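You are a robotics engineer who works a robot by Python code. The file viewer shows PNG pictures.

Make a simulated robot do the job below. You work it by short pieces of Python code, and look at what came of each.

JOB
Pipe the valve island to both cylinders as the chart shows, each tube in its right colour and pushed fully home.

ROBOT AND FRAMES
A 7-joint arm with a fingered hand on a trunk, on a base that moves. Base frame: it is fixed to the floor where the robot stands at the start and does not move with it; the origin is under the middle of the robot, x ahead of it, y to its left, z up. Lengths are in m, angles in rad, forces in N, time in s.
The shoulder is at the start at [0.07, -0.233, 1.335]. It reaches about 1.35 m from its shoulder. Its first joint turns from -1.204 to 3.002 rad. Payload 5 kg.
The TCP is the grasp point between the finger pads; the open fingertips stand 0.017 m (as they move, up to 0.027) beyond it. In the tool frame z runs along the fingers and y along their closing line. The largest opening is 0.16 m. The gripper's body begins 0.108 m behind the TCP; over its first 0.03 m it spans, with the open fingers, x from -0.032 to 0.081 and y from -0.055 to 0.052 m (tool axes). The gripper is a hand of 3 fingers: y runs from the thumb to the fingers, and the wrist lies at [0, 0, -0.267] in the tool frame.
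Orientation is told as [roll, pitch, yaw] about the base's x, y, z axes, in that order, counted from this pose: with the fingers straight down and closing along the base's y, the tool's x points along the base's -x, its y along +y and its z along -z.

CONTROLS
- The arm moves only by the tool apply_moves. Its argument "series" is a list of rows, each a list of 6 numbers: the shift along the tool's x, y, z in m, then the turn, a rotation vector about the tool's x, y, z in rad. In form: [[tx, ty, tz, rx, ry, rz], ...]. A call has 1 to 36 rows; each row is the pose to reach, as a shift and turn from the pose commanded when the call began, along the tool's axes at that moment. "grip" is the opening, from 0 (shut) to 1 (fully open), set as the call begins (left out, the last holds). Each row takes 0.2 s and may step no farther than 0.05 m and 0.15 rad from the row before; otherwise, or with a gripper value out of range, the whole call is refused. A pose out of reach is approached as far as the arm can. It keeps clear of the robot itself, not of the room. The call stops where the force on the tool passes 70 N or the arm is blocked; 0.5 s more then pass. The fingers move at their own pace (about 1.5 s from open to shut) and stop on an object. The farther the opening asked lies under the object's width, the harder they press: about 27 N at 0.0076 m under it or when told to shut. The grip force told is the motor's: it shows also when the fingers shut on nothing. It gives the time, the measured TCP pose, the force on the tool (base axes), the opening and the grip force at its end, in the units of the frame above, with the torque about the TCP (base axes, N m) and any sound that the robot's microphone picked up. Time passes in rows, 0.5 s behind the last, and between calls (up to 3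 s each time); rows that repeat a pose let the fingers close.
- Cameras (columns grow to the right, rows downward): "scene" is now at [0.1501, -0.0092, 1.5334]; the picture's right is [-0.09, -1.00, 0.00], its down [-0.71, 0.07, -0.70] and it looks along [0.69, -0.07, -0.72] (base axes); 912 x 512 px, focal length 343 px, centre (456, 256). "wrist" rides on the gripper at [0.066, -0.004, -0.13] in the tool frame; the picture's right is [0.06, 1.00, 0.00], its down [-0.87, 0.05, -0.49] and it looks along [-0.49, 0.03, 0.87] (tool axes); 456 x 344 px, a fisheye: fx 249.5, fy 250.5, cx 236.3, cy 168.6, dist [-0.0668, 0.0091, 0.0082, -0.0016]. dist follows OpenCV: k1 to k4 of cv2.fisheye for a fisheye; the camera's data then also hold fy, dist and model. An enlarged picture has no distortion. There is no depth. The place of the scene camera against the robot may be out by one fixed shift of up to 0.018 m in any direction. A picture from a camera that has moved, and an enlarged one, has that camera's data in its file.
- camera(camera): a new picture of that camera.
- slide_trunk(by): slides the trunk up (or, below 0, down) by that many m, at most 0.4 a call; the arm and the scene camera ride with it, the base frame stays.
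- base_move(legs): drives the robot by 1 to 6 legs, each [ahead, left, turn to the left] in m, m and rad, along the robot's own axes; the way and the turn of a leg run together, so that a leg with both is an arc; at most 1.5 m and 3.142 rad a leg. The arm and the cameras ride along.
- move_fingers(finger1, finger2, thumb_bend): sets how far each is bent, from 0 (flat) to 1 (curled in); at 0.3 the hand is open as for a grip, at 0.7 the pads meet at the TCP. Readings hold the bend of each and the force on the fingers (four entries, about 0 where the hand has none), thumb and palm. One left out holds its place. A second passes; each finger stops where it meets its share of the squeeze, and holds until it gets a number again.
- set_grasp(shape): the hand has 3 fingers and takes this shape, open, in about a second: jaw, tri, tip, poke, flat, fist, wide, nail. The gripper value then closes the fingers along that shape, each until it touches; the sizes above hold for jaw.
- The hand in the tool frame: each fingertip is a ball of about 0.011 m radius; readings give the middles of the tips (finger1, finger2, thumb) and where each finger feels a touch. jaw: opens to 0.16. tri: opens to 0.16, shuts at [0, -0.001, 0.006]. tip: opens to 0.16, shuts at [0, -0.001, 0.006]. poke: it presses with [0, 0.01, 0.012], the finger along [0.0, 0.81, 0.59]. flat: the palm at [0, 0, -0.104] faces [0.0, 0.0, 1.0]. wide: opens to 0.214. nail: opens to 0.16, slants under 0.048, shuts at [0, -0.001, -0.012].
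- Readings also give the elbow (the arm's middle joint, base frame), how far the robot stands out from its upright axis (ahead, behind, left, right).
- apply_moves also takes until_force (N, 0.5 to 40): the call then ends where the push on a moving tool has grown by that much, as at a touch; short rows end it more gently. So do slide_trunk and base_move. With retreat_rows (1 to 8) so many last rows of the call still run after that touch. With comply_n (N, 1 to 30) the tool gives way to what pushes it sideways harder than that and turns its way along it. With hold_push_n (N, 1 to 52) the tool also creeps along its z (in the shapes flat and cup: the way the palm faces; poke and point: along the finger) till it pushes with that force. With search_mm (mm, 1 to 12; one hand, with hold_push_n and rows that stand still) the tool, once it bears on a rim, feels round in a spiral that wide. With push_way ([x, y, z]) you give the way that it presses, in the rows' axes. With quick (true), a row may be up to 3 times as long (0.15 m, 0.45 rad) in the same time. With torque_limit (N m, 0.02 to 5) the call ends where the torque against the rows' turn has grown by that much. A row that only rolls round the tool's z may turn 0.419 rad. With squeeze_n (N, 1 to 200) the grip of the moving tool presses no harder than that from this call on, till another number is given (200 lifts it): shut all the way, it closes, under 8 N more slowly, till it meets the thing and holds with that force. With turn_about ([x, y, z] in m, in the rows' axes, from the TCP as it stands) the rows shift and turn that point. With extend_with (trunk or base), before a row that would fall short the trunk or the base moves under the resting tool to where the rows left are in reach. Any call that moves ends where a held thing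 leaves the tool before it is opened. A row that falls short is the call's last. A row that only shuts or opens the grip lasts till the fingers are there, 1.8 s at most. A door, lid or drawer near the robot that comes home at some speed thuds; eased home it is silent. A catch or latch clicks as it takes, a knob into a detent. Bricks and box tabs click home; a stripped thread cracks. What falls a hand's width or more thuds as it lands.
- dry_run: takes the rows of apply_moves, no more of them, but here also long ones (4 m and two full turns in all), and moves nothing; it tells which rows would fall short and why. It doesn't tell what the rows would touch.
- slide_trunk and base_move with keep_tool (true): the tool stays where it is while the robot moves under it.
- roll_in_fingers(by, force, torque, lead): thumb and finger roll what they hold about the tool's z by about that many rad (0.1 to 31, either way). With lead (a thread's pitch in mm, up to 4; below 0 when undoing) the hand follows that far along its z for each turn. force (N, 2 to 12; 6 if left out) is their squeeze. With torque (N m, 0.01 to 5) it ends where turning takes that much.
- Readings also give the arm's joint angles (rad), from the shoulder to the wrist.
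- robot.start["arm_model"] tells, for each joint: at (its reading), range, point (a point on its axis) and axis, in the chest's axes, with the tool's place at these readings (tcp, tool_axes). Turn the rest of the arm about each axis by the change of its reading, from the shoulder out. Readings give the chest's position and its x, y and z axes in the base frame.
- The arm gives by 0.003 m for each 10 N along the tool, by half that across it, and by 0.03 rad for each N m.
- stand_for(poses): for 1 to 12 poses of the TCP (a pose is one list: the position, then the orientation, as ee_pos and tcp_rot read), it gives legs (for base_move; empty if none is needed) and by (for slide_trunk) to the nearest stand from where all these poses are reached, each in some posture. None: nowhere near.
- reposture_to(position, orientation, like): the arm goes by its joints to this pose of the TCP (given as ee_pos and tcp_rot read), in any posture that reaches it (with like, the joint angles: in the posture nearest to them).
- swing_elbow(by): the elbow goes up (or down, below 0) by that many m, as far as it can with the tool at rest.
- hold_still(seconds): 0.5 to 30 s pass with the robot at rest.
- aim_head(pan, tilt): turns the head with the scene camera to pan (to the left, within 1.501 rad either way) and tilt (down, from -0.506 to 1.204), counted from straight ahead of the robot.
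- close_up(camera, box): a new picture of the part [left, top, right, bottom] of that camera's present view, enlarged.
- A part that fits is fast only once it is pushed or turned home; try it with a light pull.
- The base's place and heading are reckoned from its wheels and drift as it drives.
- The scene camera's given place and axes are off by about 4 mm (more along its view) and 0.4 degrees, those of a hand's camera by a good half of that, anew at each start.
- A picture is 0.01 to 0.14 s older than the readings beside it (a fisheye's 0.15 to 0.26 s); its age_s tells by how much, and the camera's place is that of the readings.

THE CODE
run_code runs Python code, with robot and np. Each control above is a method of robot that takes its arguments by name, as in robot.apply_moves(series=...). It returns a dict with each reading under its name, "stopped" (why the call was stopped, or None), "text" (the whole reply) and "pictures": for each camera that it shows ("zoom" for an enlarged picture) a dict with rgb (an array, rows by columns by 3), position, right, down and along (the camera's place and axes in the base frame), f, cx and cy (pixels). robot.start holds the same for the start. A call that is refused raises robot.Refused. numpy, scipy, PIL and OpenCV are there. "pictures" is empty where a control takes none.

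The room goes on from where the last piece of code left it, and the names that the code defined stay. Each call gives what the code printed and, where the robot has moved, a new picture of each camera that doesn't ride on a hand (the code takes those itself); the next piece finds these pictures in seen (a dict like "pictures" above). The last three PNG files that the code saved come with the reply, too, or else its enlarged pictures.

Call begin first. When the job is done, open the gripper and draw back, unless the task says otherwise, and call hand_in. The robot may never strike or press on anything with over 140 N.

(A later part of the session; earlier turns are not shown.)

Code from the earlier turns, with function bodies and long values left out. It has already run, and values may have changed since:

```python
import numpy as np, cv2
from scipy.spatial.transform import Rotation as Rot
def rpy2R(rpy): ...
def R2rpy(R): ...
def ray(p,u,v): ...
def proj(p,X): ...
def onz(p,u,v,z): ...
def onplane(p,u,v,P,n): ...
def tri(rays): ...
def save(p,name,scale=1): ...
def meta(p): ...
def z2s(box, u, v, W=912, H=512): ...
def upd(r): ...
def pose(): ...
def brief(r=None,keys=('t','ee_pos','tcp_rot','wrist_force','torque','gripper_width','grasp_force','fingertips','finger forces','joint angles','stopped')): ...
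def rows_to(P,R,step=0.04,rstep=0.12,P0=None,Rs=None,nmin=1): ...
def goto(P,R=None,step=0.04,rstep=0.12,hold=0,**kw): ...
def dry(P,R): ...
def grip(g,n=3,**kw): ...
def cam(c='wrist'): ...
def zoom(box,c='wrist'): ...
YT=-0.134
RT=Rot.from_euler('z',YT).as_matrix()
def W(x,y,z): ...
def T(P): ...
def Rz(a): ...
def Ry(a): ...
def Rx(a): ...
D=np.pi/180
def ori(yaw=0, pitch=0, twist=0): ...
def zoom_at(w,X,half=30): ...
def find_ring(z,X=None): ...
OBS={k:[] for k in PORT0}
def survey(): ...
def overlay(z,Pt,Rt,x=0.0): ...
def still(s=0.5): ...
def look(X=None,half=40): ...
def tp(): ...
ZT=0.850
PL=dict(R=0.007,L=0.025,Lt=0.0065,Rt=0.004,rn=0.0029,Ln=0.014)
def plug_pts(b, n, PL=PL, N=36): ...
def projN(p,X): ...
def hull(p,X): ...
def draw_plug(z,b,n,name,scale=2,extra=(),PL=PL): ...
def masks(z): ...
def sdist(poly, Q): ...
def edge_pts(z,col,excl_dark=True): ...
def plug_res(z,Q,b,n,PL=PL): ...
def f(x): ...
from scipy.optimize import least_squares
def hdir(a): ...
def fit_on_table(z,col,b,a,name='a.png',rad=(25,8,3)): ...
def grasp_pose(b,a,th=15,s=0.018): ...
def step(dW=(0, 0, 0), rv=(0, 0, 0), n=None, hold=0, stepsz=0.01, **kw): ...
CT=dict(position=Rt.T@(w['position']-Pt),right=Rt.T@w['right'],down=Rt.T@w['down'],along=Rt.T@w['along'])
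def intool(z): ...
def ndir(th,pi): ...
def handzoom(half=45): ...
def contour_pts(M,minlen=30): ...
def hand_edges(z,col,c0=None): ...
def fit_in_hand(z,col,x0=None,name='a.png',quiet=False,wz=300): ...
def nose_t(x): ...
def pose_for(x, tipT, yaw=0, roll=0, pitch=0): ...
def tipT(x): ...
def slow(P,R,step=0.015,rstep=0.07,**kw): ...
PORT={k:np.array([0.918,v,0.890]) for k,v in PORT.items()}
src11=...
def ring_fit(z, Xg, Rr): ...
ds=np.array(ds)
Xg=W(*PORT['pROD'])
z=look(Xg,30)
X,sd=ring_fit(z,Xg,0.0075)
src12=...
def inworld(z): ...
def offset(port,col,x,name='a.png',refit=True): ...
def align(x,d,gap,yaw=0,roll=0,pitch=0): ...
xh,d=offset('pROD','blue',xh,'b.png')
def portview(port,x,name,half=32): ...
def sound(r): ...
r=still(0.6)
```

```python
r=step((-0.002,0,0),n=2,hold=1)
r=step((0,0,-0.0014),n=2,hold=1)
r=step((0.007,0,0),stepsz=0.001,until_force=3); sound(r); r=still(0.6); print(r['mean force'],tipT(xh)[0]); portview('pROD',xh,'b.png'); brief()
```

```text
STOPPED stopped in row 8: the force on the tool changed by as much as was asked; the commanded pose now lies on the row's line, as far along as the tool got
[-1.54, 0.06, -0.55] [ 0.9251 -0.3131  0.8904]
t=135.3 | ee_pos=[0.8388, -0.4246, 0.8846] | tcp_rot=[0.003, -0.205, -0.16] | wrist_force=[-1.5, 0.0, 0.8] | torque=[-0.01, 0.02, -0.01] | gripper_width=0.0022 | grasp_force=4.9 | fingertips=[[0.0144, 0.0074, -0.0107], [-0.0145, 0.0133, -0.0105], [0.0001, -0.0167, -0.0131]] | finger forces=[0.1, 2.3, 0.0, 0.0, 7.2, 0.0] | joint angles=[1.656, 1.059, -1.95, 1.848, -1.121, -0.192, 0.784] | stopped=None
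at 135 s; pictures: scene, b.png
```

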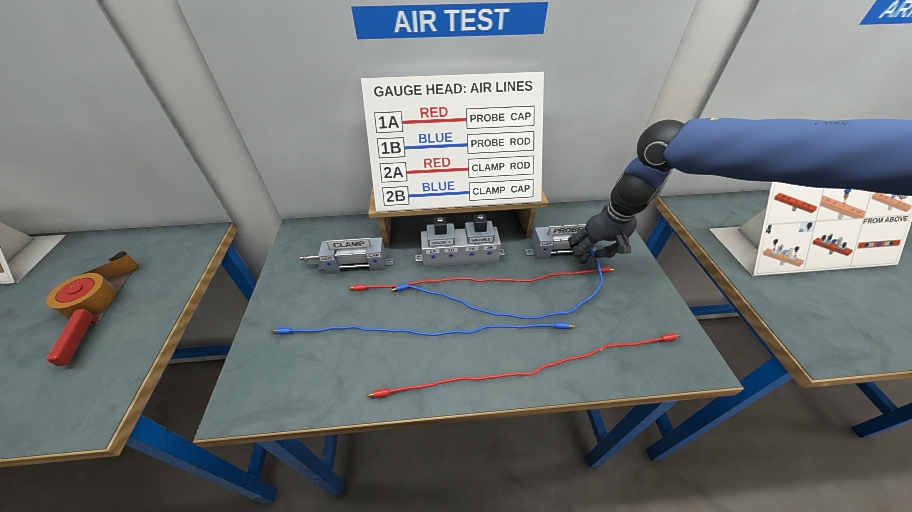

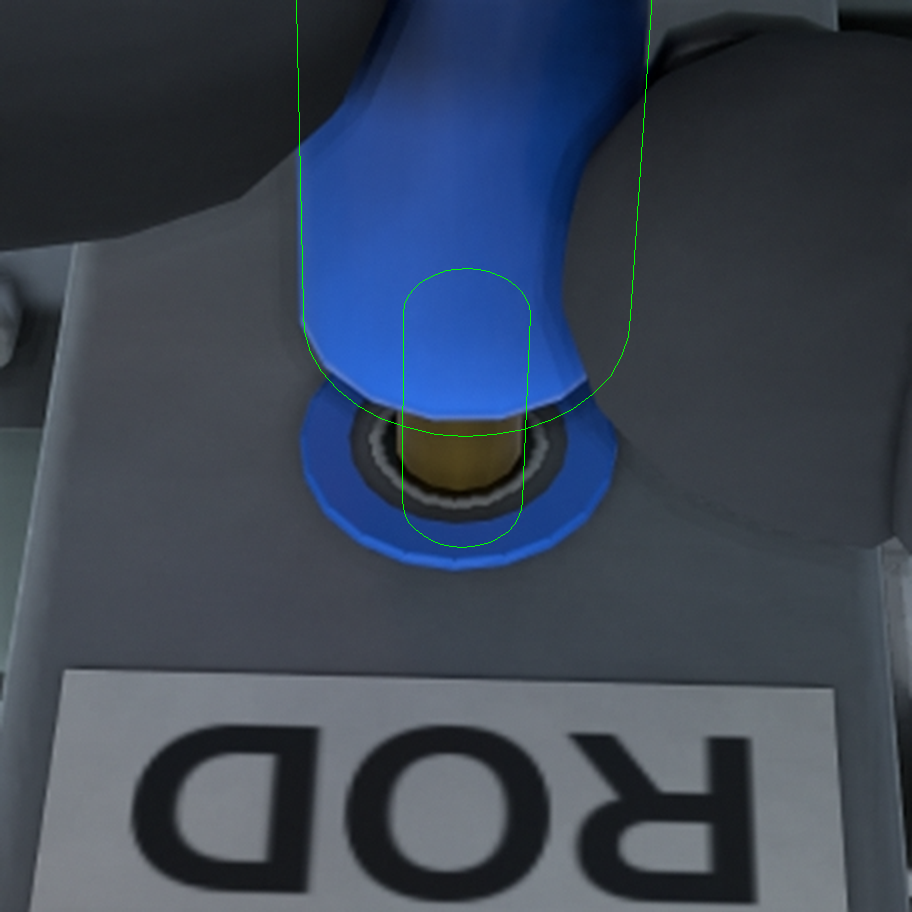

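```python
r=grip(0,4,squeeze_n=9); brief(); print(r.get('touch')); portview('pROD',xh,'a.png')
r=step((0.005,0,0),stepsz=0.001,until_force=7); sound(r); print(r['wrist_force']); r=still(0.6); print(r['mean force'],tipT(xh)[0]); portview('pROD',xh,'b.png'); brief();print(r.get('touch'))
```

```text
t=136.2 | ee_pos=[0.8388, -0.4245, 0.8847] | tcp_rot=[0.003, -0.205, -0.158] | wrist_force=[-1.9, 1.1, 0.6] | torque=[0.03, -0.03, 0.0] | gripper_width=0.0011 | grasp_force=8.8 | fingertips=[[0.0149, 0.0066, -0.0101], [-0.0145, 0.0133, -0.0105], [0.0001, -0.0167, -0.0131]] | finger forces=[0.1, 4.9, 0.0, 0.0, 10.6, 0.1] | joint angles=[1.656, 1.059, -1.95, 1.848, -1.121, -0.192, 0.784] | stopped=None
[None, [-0.0197, 0.0056, -0.0021], [-0.0046, -0.0089, -0.0047]]
[-4.8, 0.8, -0.6]
[-4.96, 0.5, 0.17] [ 0.9297 -0.3131  0.8906]
t=138.4 | ee_pos=[0.8433, -0.4253, 0.8848] | tcp_rot=[0.003, -0.205, -0.158] | wrist_force=[-4.5, 0.3, 0.2] | torque=[0.01, -0.04, 0.0] | gripper_width=0.001 | grasp_force=8.8 | fingertips=[[0.0149, 0.0066, -0.0101], [-0.0145, 0.0133, -0.0105], [0.0001, -0.0167, -0.0131]] | finger forces=[0.0, 5.6, 0.0, 0.0, 11.4, 0.1] | joint angles=[1.655, 1.052, -1.948, 1.838, -1.121, -0.188, 0.78] | stopped=None
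[None, [-0.02, 0.006, -0.0019], [-0.0042, -0.0093, -0.0049]]
at 138 s; pictures: scene, a.png, b.png
```

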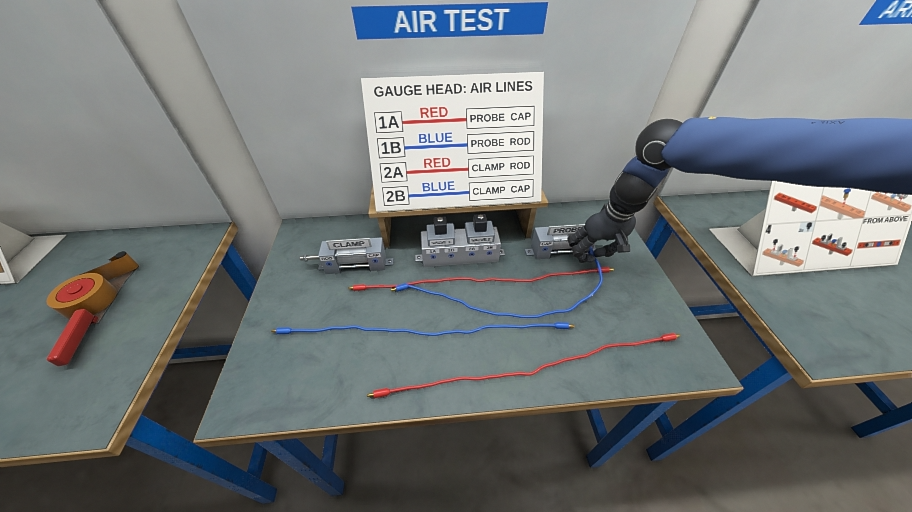

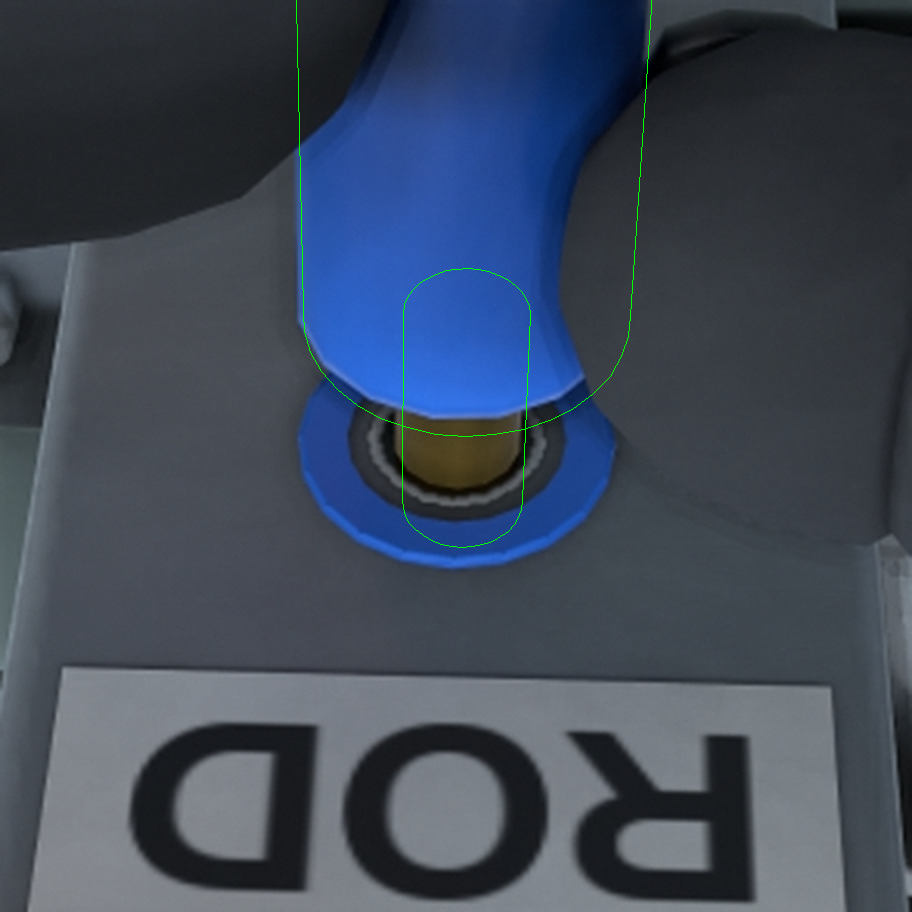

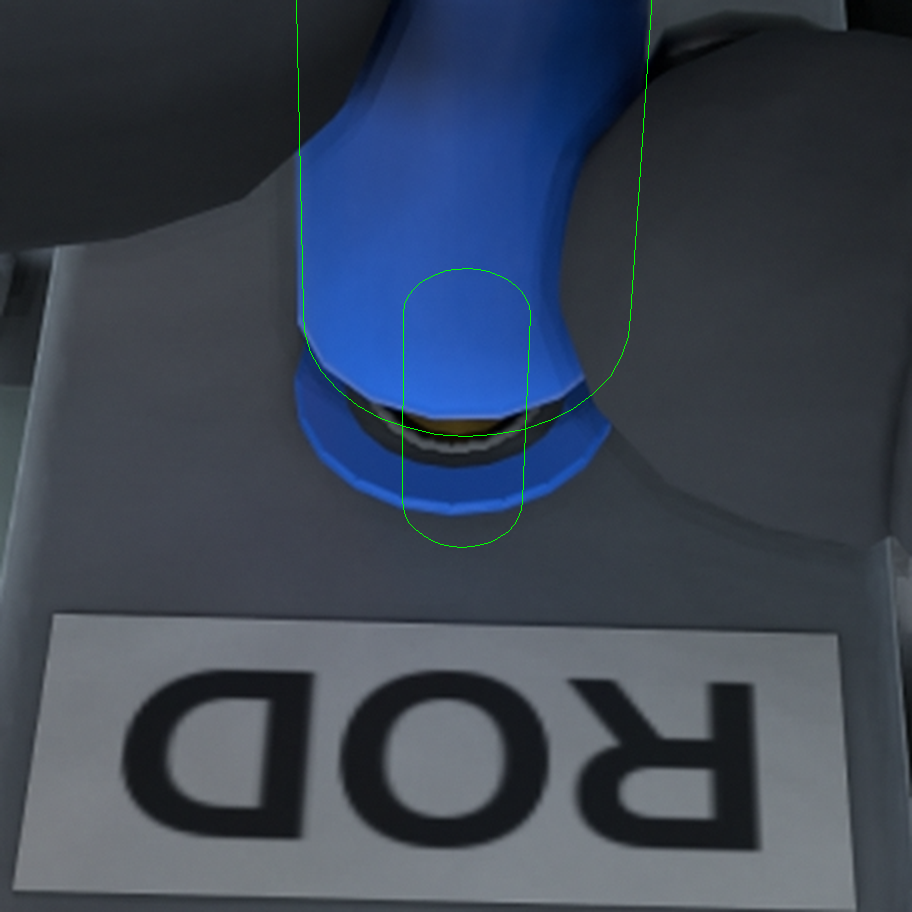

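```python
r=step((0.005,0,0),stepsz=0.001,until_force=12,squeeze_n=14); sound(r); print(r['wrist_force']); r=still(0.6); print(r['mean force'],tipT(xh)[0]); portview('pROD',xh,'a.png'); brief();print(r.get('touch'))
r=step((0.005,0,0),stepsz=0.001,until_force=10); sound(r); print(r['text']); r=still(0.6); print(r['mean force'],tipT(xh)[0]); portview('pROD',xh,'b.png'); brief();print(r.get('touch'))
```

```text
[-10.6, 2.4, 0.7]
[-11.07, 2.75, 0.66] [ 0.9321 -0.3119  0.8913]
t=140.3 | ee_pos=[0.8458, -0.4245, 0.8855] | tcp_rot=[0.003, -0.205, -0.157] | wrist_force=[-11.3, 2.8, -0.1] | torque=[-0.05, -0.08, -0.02] | gripper_width=0.0 | grasp_force=14.3 | fingertips=[[0.0145, 0.0067, -0.0104], [-0.0145, 0.0133, -0.0105], [-0.0006, -0.0159, -0.0129]] | finger forces=[0.7, 8.8, 0.0, 0.0, 15.3, 0.0] | joint angles=[1.651, 1.047, -1.946, 1.827, -1.121, -0.185, 0.775] | stopped=None
[[0.0067, 0.0024, -0.0074], [-0.0203, 0.0065, -0.0025], [-0.0023, -0.0079, -0.0067]]
   >> heard: snap
t: 141.5
ee_pos: [0.85, -0.4276, 0.8853]
tcp_rot: [0.003, -0.205, -0.157]
wrist_force: [-12.5, 3.2, 3.1]
torque: [-0.02, -0.1, 0.02]
gripper_width: 0.0
grasp_force: 14.0
shape: nail
bend: [0.75, 0.73, 0.59]
finger forces: [0.8, 9.5, 0.0, 0.0, 16.2, 0.1]
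fingertips: [[0.0145, 0.0067, -0.0104], [-0.0145, 0.0133, -0.0105], [-0.0006, -0.0159, -0.0129]]
touch: [[0.0065, 0.003, -0.0072], [-0.0206, 0.0061, -0.0025], [-0.003, -0.008, -0.006]]
joint angles: [1.651, 1.044, -1.944, 1.819, -1.119, -0.182, 0.77]
elbow: [0.433, -0.6348, 1.3722]
joints allow a turn about the tool's z of: [2.269, -3.84]
trunk travel left (down, up): [-0.752, 0.188]
robot x, y, heading: [0.1503, 0.1081, -0.134]
stands out: [0.791, 0.28, 0.28, 0.802]
chest position: [0.1535, 0.1033, 1.3602]
chest axes: [[0.9911, -0.133, -0.0029], [0.1331, 0.9911, 0.0051], [0.0022, -0.0054, 1.0]]
head pan, tilt: [-0.094, 0.794]
heard: snap
[-12.36, 2.74, 3.07] [ 0.9366 -0.3145  0.8911]
t=142.1 | ee_pos=[0.85, -0.4277, 0.8853] | tcp_rot=[0.003, -0.205, -0.157] | wrist_force=[-11.4, 2.9, 2.2] | torque=[-0.01, -0.19, -0.01] | gripper_width=0.0001 | grasp_force=13.9 | fingertips=[[0.0145, 0.0067, -0.0104], [-0.0145, 0.0133, -0.0105], [-0.0006, -0.0159, -0.0129]] | finger forces=[0.9, 9.6, 0.0, 0.0, 16.2, 0.0] | joint angles=[1.649, 1.044, -1.944, 1.819, -1.119, -0.182, 0.77] | stopped=None
[[0.0069, 0.0018, -0.0064], [-0.0198, 0.0064, -0.0023], [-0.003, -0.0078, -0.0059]]
at 142 s; pictures: scene, a.png, b.png
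```

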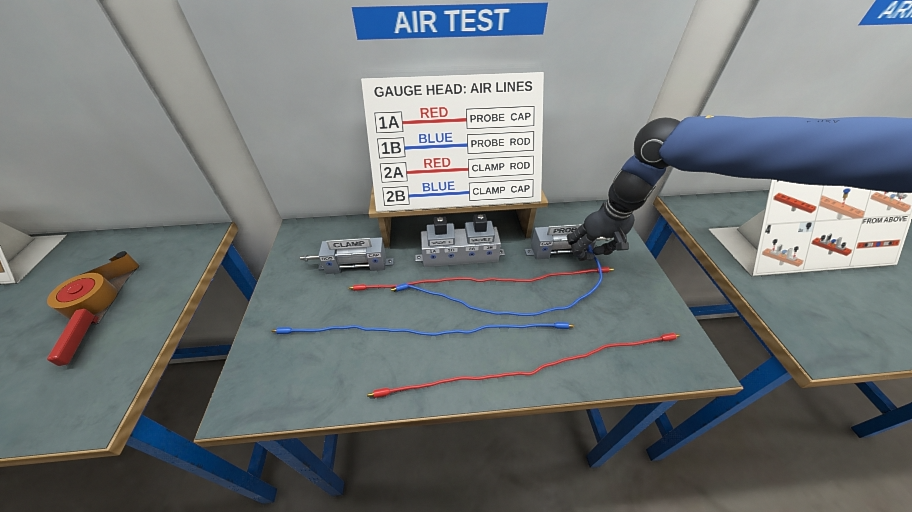

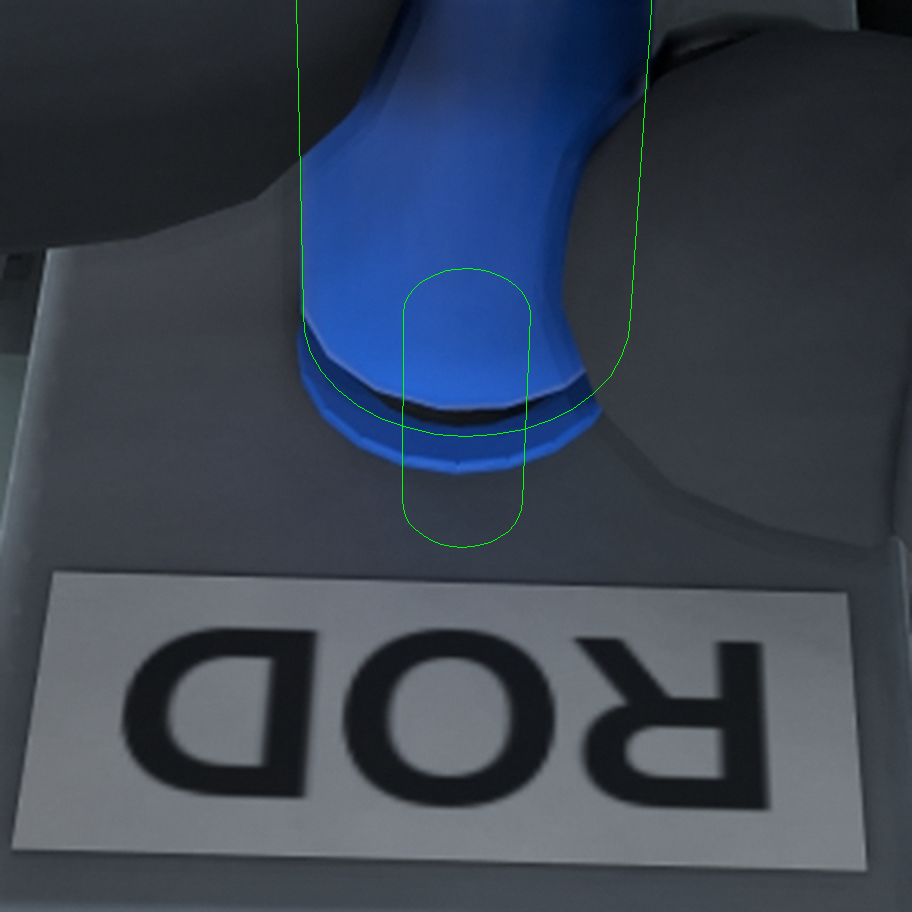

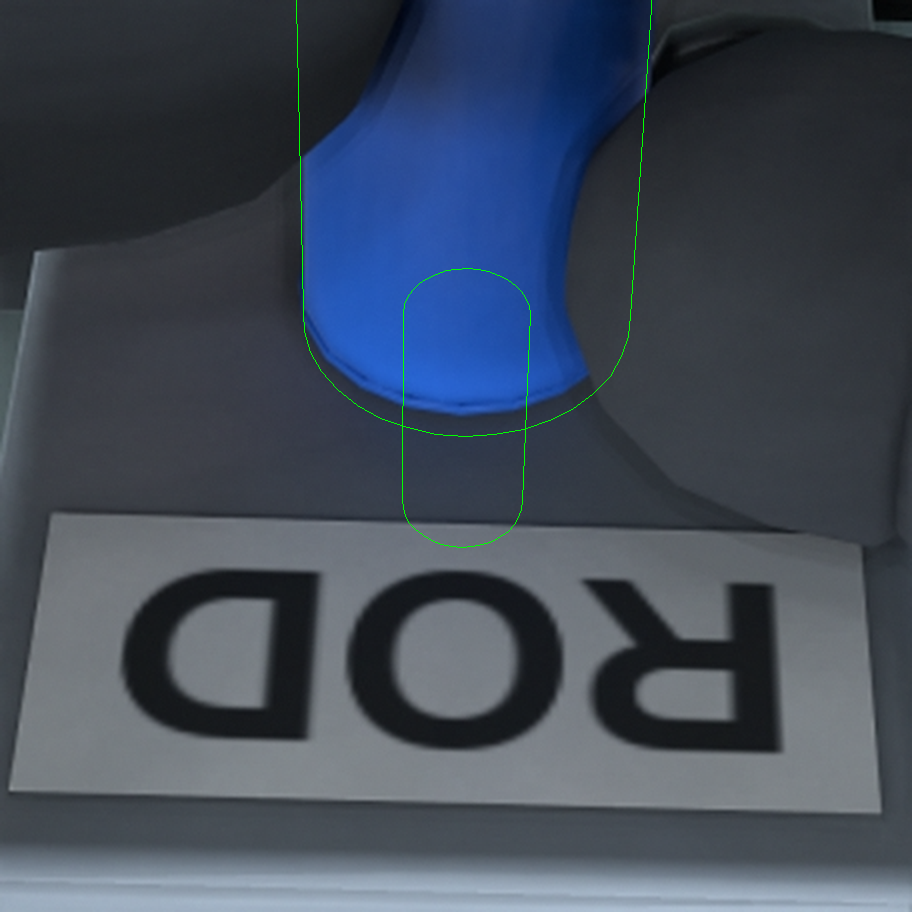

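```python
r=step((0.003,0,0),stepsz=0.0007,until_force=6); sound(r); r=still(0.5); print('push',r['mean force'],tipT(xh)[0]); portview('pROD',xh,'a.png')
for i in range(8):
    r=step((-0.0015,0,0),n=1,hold=2); sound(r); F=T(r['mean force']); print(F,tipT(xh)[0])
    if F[0]>4.5: break
portview('pROD',xh,'b.png')
```

```text
STOPPED stopped in row 5: the force on the tool changed by as much as was asked; the commanded pose now lies on the row's line, as far along as the tool got
push [-3.51, 0.03, 1.22] [ 0.9369 -0.3147  0.8913]
[ 0.8484 -1.2781  2.22  ] [ 0.9367 -0.3146  0.8913]
[ 4.8365 -0.3974  0.41  ] [ 0.9362 -0.3144  0.8914]
at 146 s; pictures: scene, a.png, b.png
```

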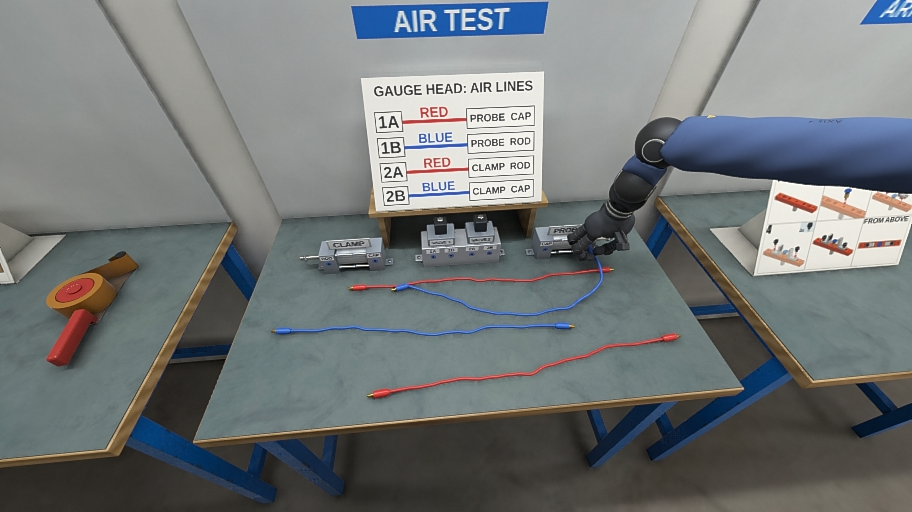

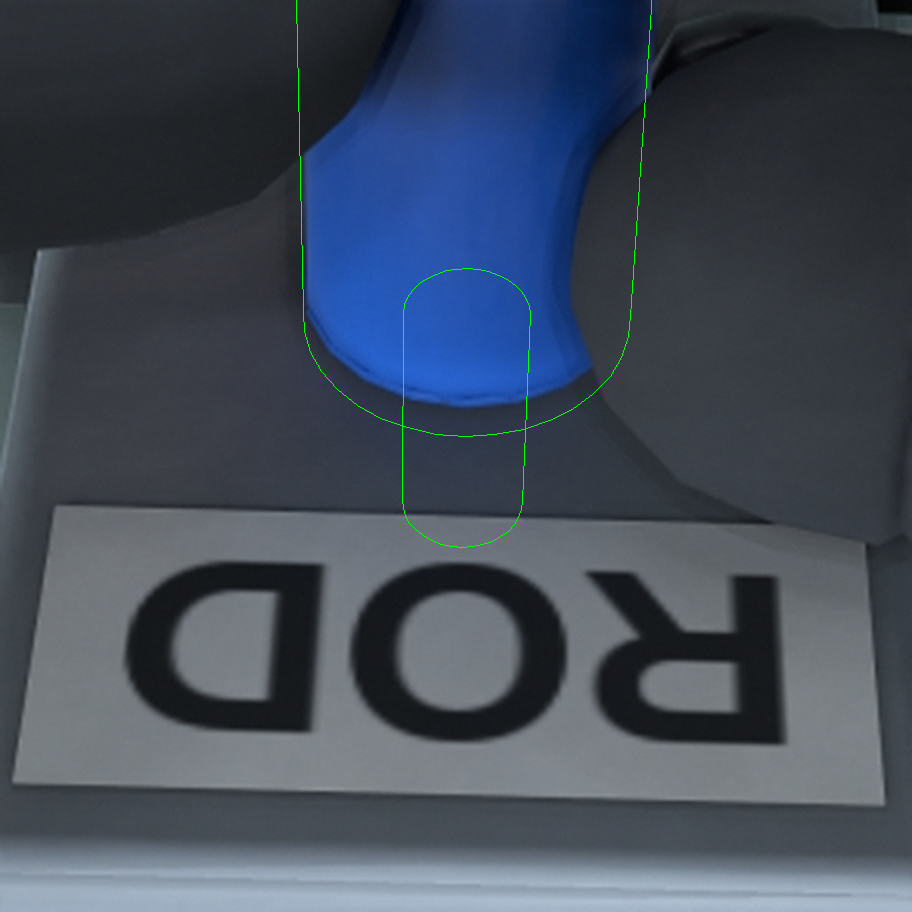

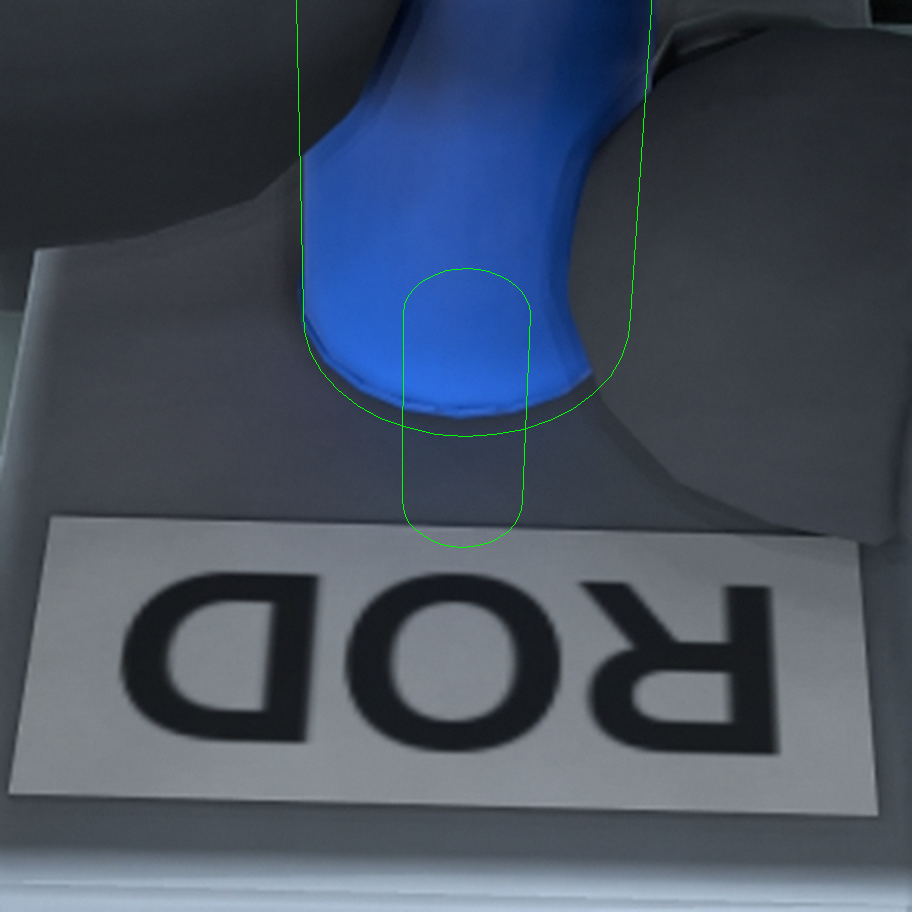

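```python
r=step((0.0015,0,0),n=1,hold=1)
r=grip(0.16,5); brief()
r=step((-0.004,0,0.012),stepsz=0.004,until_force=5)
r=step((-0.03,0,0.06),stepsz=0.015,hold=1); still()
z=look(W(*PORT['pROD'])+[-0.02,0,0],45); save(z,'a.png',2)
r=goto(W(0.80,0.0,0.98),ori(30,0))
r=goto(W(0.81,0.19,0.95),ori(100,0),hold=1); still(); brief()
w=cam(); save(w,'b.png',2)
```

```text
t=148.4 | ee_pos=[0.849, -0.4254, 0.8845] | tcp_rot=[0.005, -0.203, -0.158] | wrist_force=[0.2, -0.5, 0.3] | torque=[0.02, -0.01, 0.02] | gripper_width=0.0246 | grasp_force=0.1 | fingertips=[[0.0143, 0.0236, -0.0119], [-0.014, 0.0246, -0.0116], [-0.0003, -0.0258, -0.0129]] | finger forces=[0.0, 0.0, 0.0, 0.0, 0.0, 0.1] | joint angles=[1.648, 1.045, -1.937, 1.822, -1.122, -0.185, 0.773] | stopped=None
t=156.9 | ee_pos=[0.827, 0.0817, 0.9512] | tcp_rot=[0.004, -0.004, 1.613] | wrist_force=[0.9, -1.0, 0.3] | torque=[-0.01, -0.04, -0.02] | gripper_width=0.0246 | grasp_force=0.1 | fingertips=[[0.0149, 0.0235, -0.0132], [-0.015, 0.0232, -0.0104], [-0.0003, -0.0258, -0.0129]] | finger forces=[0.0, 0.0, 0.0, 0.0, 0.0, 0.0] | joint angles=[1.817, 0.23, -1.995, 1.861, -1.154, 0.129, -0.141] | stopped=None
at 157 s; pictures: scene, a.png, b.png
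```

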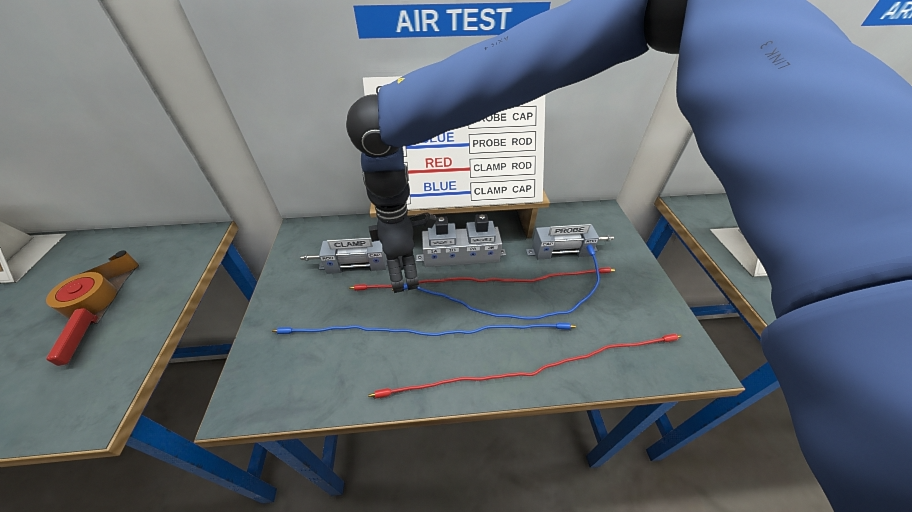

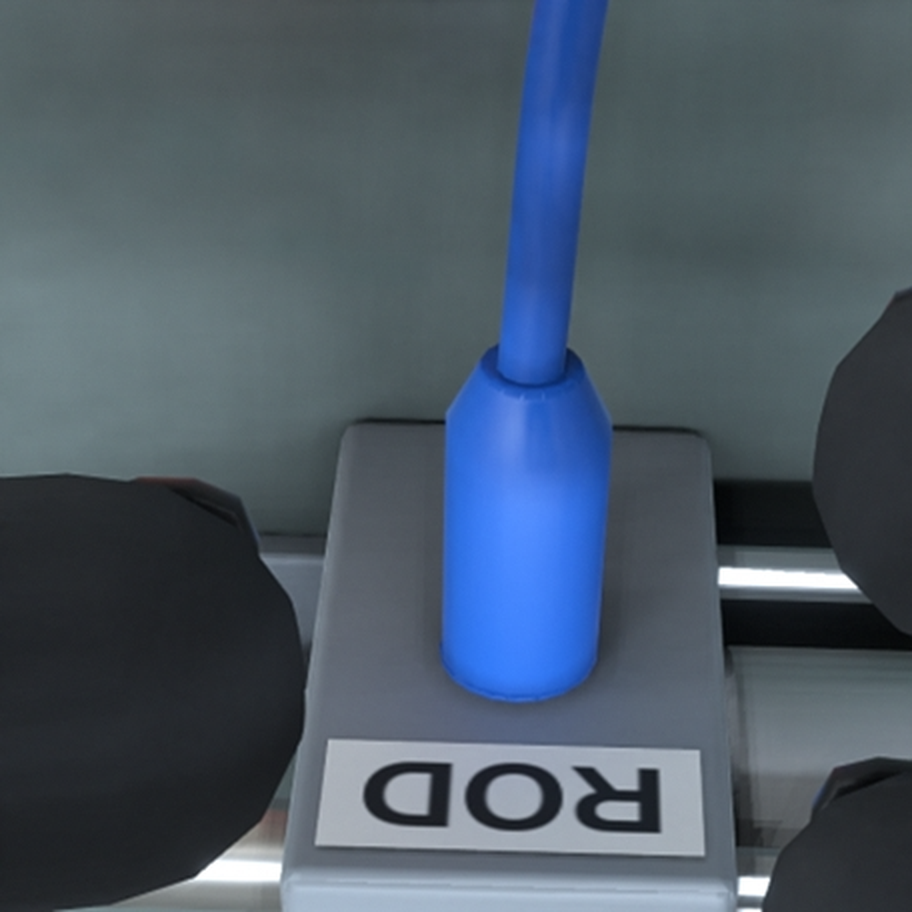

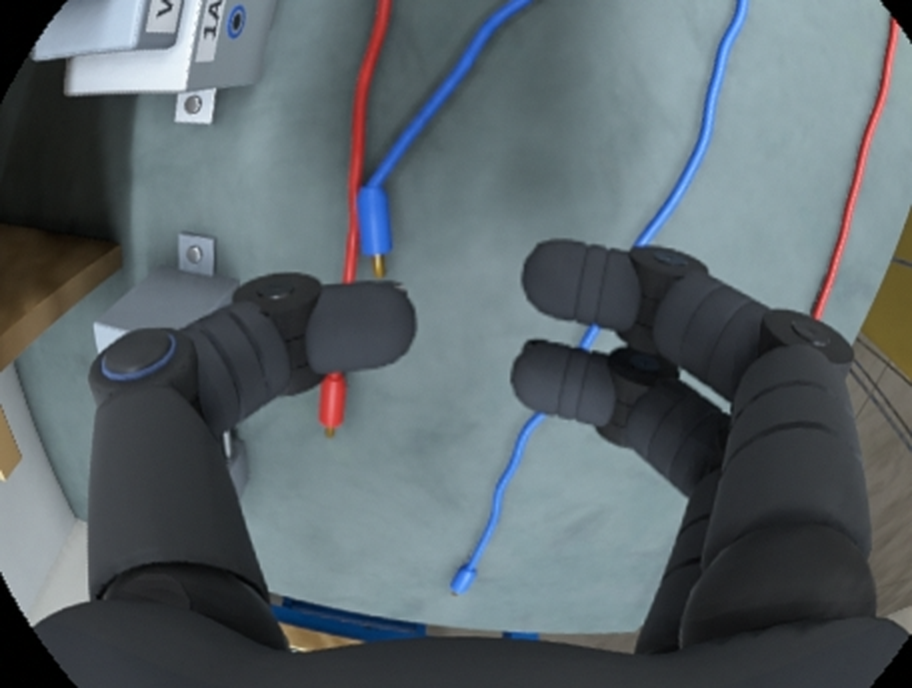

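```python
for nm,(u,v) in {'b tip':(380,276),'b front':(378,252),'b rear':(372,187),'b1':(410,135),'b2':(465,62),'b3':(520,3),'r0':(384,3),'r1':(362,100),'r2':(355,200),'r rear':(334,375),'r tip':(329,436),'bn1':(742,5),'bn2':(700,150),'bn3':(640,245),'bn4':(530,425)}.items():
    print(nm,T(onz(w,u/2,v/2,ZT+0.004)))
```

```text
b tip [0.8467 0.2293 0.854 ]
b front [0.8498 0.2169 0.854 ]
b rear [0.8584 0.1851 0.854 ]
b1 [0.8459 0.157  0.854 ]
b2 [0.8296 0.1178 0.854 ]
b3 [0.813  0.0832 0.854 ]
r0 [0.872  0.0962 0.854 ]
r1 [0.8713 0.1445 0.854 ]
r2 [0.8655 0.1929 0.854 ]
r rear [0.8641 0.2949 0.854 ]
r tip [0.864  0.3425 0.854 ]
bn1 [0.7082 0.0382 0.854 ]
bn2 [0.7094 0.1237 0.854 ]
bn3 [0.724  0.1812 0.854 ]
bn4 [0.746 0.303 0.854]
at 157 s; pictures: none, as the robot has not moved
```

```python
Pt,Rt=pose()
for nm,(u,v,x) in {'th dip':(280,291,.012),'th pip':(137,352,.015),'f1 dip':(665,258,.026),'f1 pip':(808,332,.028),'f2 dip':(645,360,-.004)}.items():
    print(nm,onplane(intool(w),u/2,v/2,[x,0,0],[1,0,0]))
r=goto(W(0.79,0.10,0.97),ori(90,0))
r=upd(robot.set_grasp(shape='jaw')); r=grip(0.2,8)
r=goto(W(0.816,0.092,0.90),ori(90,0),hold=1); still(); 
w=cam(); save(w,'a.png',2)
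r=step((0,0,0.8715-tp()[2]),stepsz=0.004,until_force=3); brief()
r=step((-0.05,0.01,0),stepsz=0.006,until_force=4)
r=step((-0.01,0.035,0),stepsz=0.006,until_force=4); still()
w=cam(); save(w,'b.png',2); brief()
```

```text
th dip [ 0.012  -0.0525 -0.0169]
th pip [ 0.015  -0.0744 -0.0556]
f1 dip [ 0.026   0.0486 -0.0126]
f1 pip [ 0.028   0.0693 -0.054 ]
f2 dip [-0.004   0.0486 -0.0153]
t=168.0 | ee_pos=[0.8213, -0.0185, 0.8708] | tcp_rot=[-0.002, -0.005, 1.437] | wrist_force=[0.1, 0.4, 0.0] | torque=[-0.03, 0.02, 0.02] | gripper_width=0.0307 | grasp_force=0.1 | fingertips=[[0.0146, 0.0259, 0.0063], [-0.0146, 0.0258, 0.0063], [-0.0003, -0.0276, 0.0047]] | finger forces=[0.0, 0.0, 0.1, 0.0, 0.0, 0.0] | joint angles=[1.737, 0.379, -2.079, 1.894, -1.1, 0.005, -0.093] | stopped=None
t=173.2 | ee_pos=[0.7679, 0.0339, 0.87] | tcp_rot=[-0.002, -0.005, 1.437] | wrist_force=[0.2, 0.0, 0.7] | torque=[-0.01, -0.02, 0.0] | gripper_width=0.0323 | grasp_force=0.0 | fingertips=[[0.0146, 0.0259, 0.0063], [-0.0146, 0.0258, 0.0063], [0.0007, -0.0283, 0.0033]] | finger forces=[0.1, 0.0, 0.0, 0.1, 0.0, 0.0] | joint angles=[1.728, 0.314, -2.059, 1.991, -1.108, -0.044, 0.063] | stopped=None
at 173 s; pictures: scene, a.png, b.png
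```

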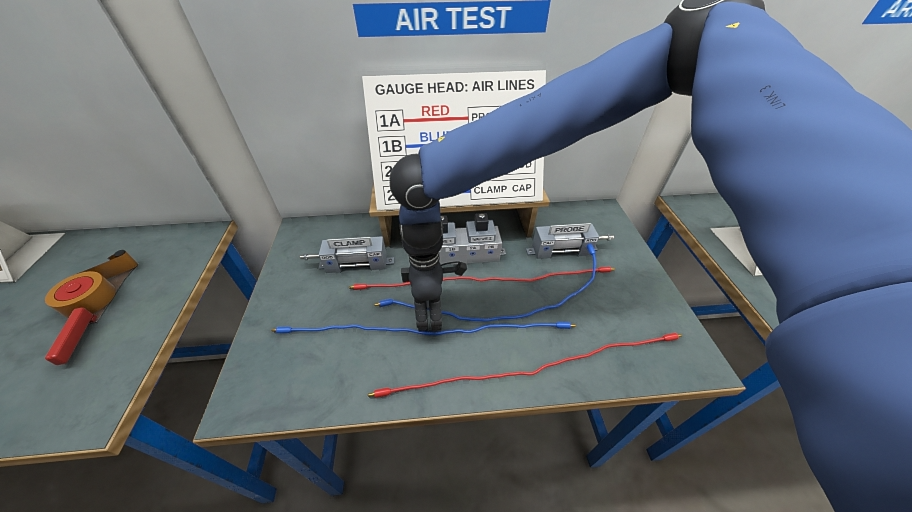

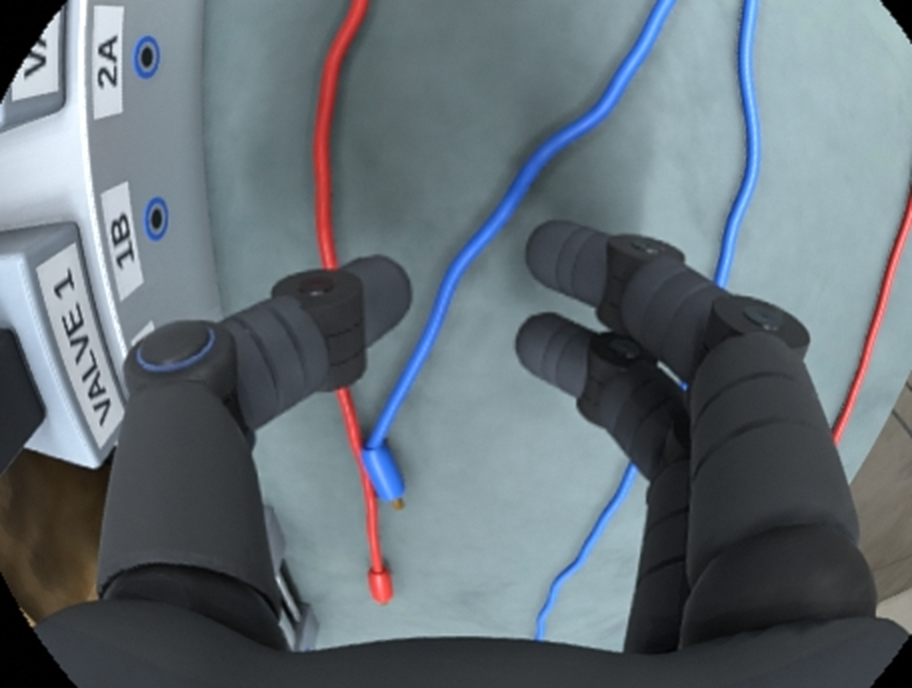

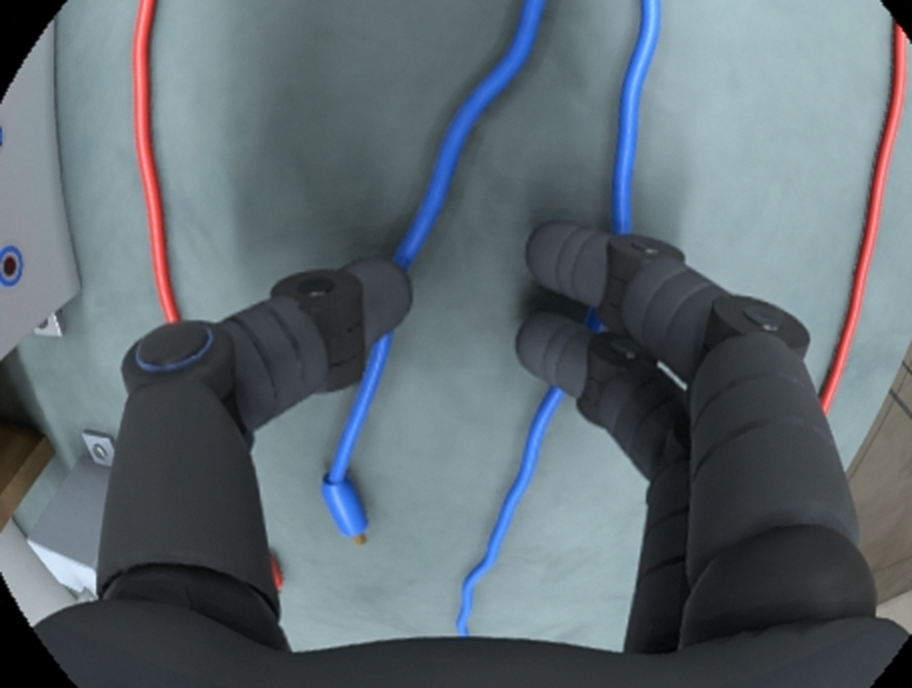

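```python
bg=onz(w,355/2,525/2,ZT+0.0075); print(T(bg))
r=step((0.005,0,0.0),n=1); r=step((0,0,0.07),stepsz=0.02)
r=upd(robot.set_grasp(shape='nail')); r=grip(0.17,8)
r=goto(W(*(T(bg)+[0,-0.005,0.075])),ori(100,0),hold=1); still()
w=cam(); save(w,'a.png',2)
z=look(bg,45); save(z,'b.png',2)
```

```text
[0.8028 0.2554 0.8575]
at 182 s; pictures: scene, a.png, b.png
```

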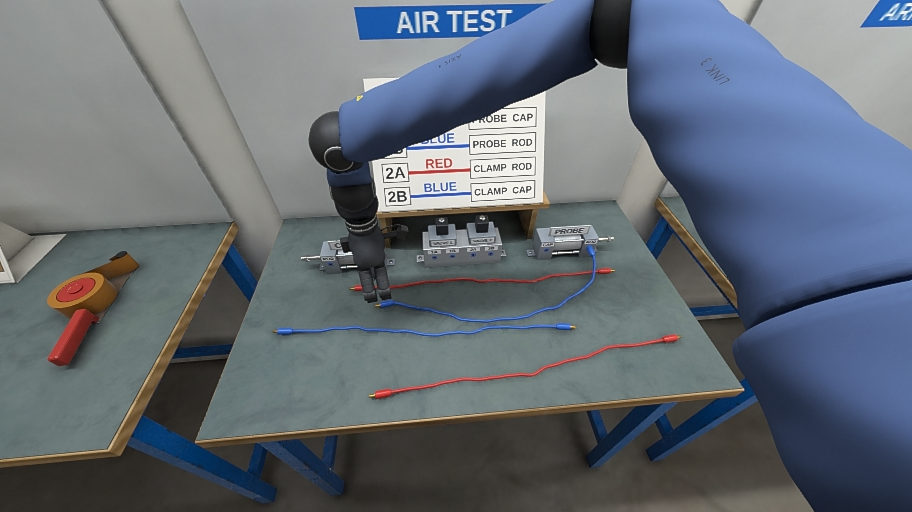

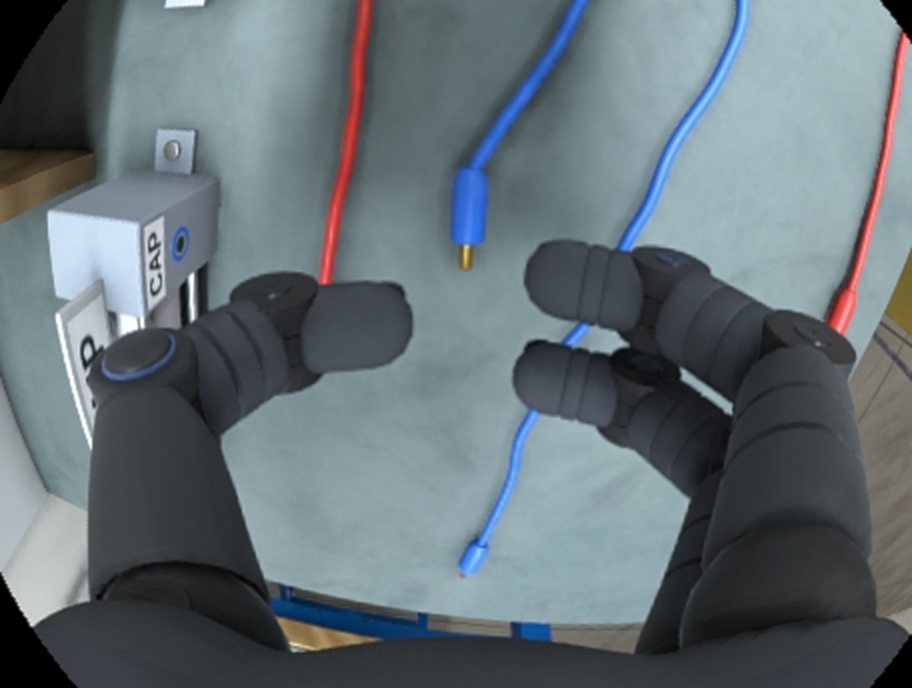

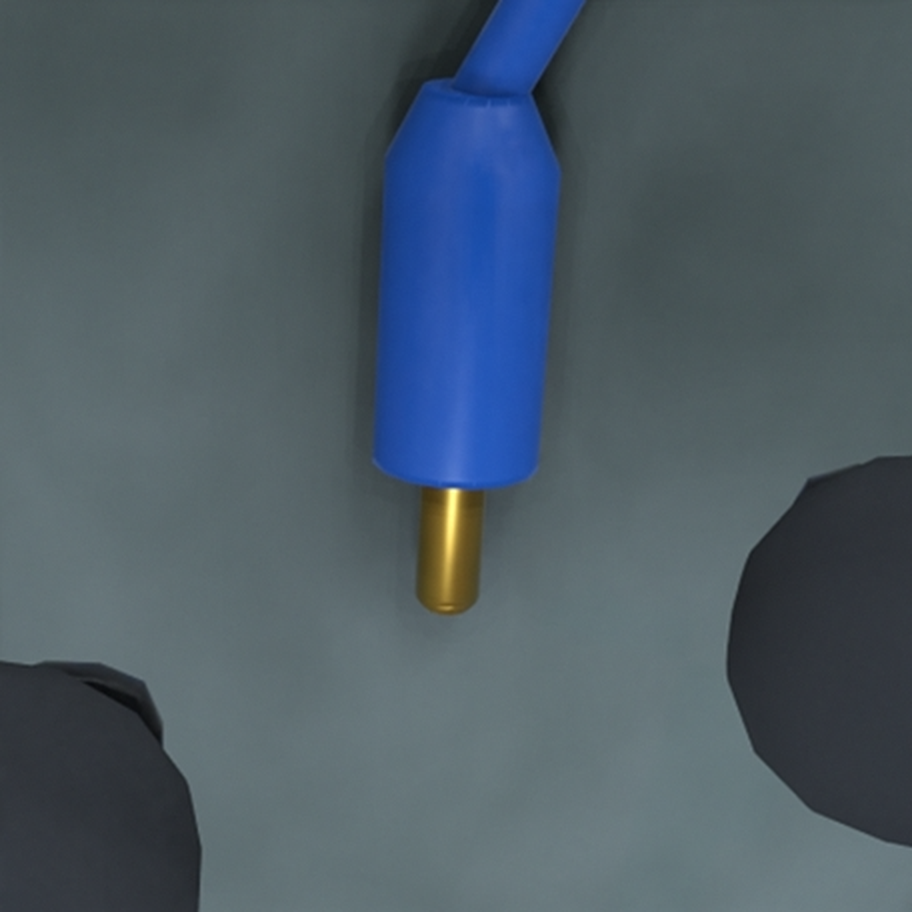

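```python
src13=r'''
def locate(col,bg,a,name='a.png'):
    z=inworld(look(bg-0.008*hdir(a),45))
    # start from the brass nose and the body next to it
    m=masks(z); Mn=contour_pts(m['brass']); k,lab,st,cen=cv2.connectedComponentsWithStats(Mn)
    c0=proj(z,bg+0.007*hdir(a)); cand=[i for i in range(1,k) if st[i,4]>250]
    i=min(cand,key=lambda i:np.linalg.norm(cen[i]-c0)); N=onz(z,*cen[i],ZT+0.0085)
    vs,us=np.nonzero(contour_pts(m[col])); sel=np.random.default_rng(0).choice(len(us),min(1500,len(us)),replace=False)
    X=np.array([onz(z,us[j],vs[j],ZT+0.0085) for j in sel]); X=X[np.linalg.norm(X-N,axis=1)<0.032]
    dv=N-X.mean(0); a=np.arctan2(dv[1],dv[0]); b=N-0.008*hdir(a)
    return fit_on_table(z,col,b,a,name,rad=(30,15,6,3))
def hover(b,a,h=0.028,th=3,s=0.018):
    P,R=grasp_pose(b,a,th,s); P[2]=ZT
    goto(P+[0,0,h],R,hold=1); return still()
def take(col,b,a,th=3,s=0.018,sq=5):
    b,a=locate(col,b,a,None)
    P,R=grasp_pose(b,a,th,s); P[2]=ZT
    d=T(P)-tp(); print('corr',d); d[2]+=0.007
    w=Rot.from_matrix(R@pose()[1].T).as_rotvec()
    r=step(d,rv=T(w),hold=1,stepsz=0.005,until_force=4)
    if not r['stopped']: r=step((0,0,-0.014),stepsz=0.001,until_force=3)
    print('down at',tp(),r.get('touch'))
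    if tp()[2]>ZT+0.003: print('too high'); return None
    r=grip(0,12,squeeze_n=sq,hold_push_n=3); brief(); print(r.get('touch'))
    x=fit_in_hand(handzoom(),col,None,'a.png')
    r=step((0,0,0.04),stepsz=0.008,hold=2); r=still(1); brief(); print(r.get('touch'))
    return fit_in_hand(handzoom(),col,x,'b.png')
'''
open('h13.py','w').write(src13); exec(src13)
b,a=locate('blue',bg,YT+100*D,None)
hover(b,a); xh=take('blue',b,a)
```

```text
plug [0.8044 0.255  0.8575] dir 99.9 rms 0.62 515
plug [0.8045 0.2542 0.8575] dir 99.9 rms 0.64 592
corr [-0.0001  0.0003 -0.0246]
STOPPED stopped in row 14: the force on the tool changed by as much as was asked; the commanded pose now lies on the row's line, as far along as the tool got
down at [0.808  0.2292 0.8482] None
t=191.4 | ee_pos=[0.8316, 0.1195, 0.8487] | tcp_rot=[0.001, 0.004, 1.664] | wrist_force=[0.7, -0.9, 1.3] | torque=[0.02, -0.02, -0.03] | gripper_width=0.0045 | grasp_force=5.2 | fingertips=[[0.0155, 0.0069, -0.0115], [-0.0153, 0.0129, -0.0105], [-0.001, -0.0201, -0.0123]] | finger forces=[0.3, 3.7, 0.1, 0.0, 6.1, 0.0] | joint angles=[1.691, 0.129, -2.063, 1.747, -1.087, 0.033, -0.202] | stopped=None
[[0.0153, 0.0067, -0.001], [-0.015, 0.0042, -0.0097], [-0.0005, -0.0112, -0.0108]]
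in hand b(mm) [-22.6  -7.   -9.7] twist 1.0 nose down 0.0 inl 135 / 139 28 / 59
t=193.9 | ee_pos=[0.8321, 0.1195, 0.8886] | tcp_rot=[0.001, 0.004, 1.664] | wrist_force=[0.1, 0.6, 0.5] | torque=[0.0, 0.02, -0.01] | gripper_width=0.0041 | grasp_force=5.3 | fingertips=[[0.0155, 0.0069, -0.0115], [-0.0153, 0.0129, -0.0105], [-0.001, -0.0201, -0.0123]] | finger forces=[0.1, 3.2, 0.0, 0.0, 5.9, 0.0] | joint angles=[1.735, 0.145, -2.028, 1.777, -1.121, 0.068, -0.187] | stopped=None
[None, [-0.0154, 0.0025, -0.0107], [0.0003, -0.0113, -0.0104]]
in hand b(mm) [-23.4  -6.8  -7.4] twist 1.4 nose down 2.8 inl 132 / 138 9 / 56
at 194 s; pictures: scene, a.png, b.png
```

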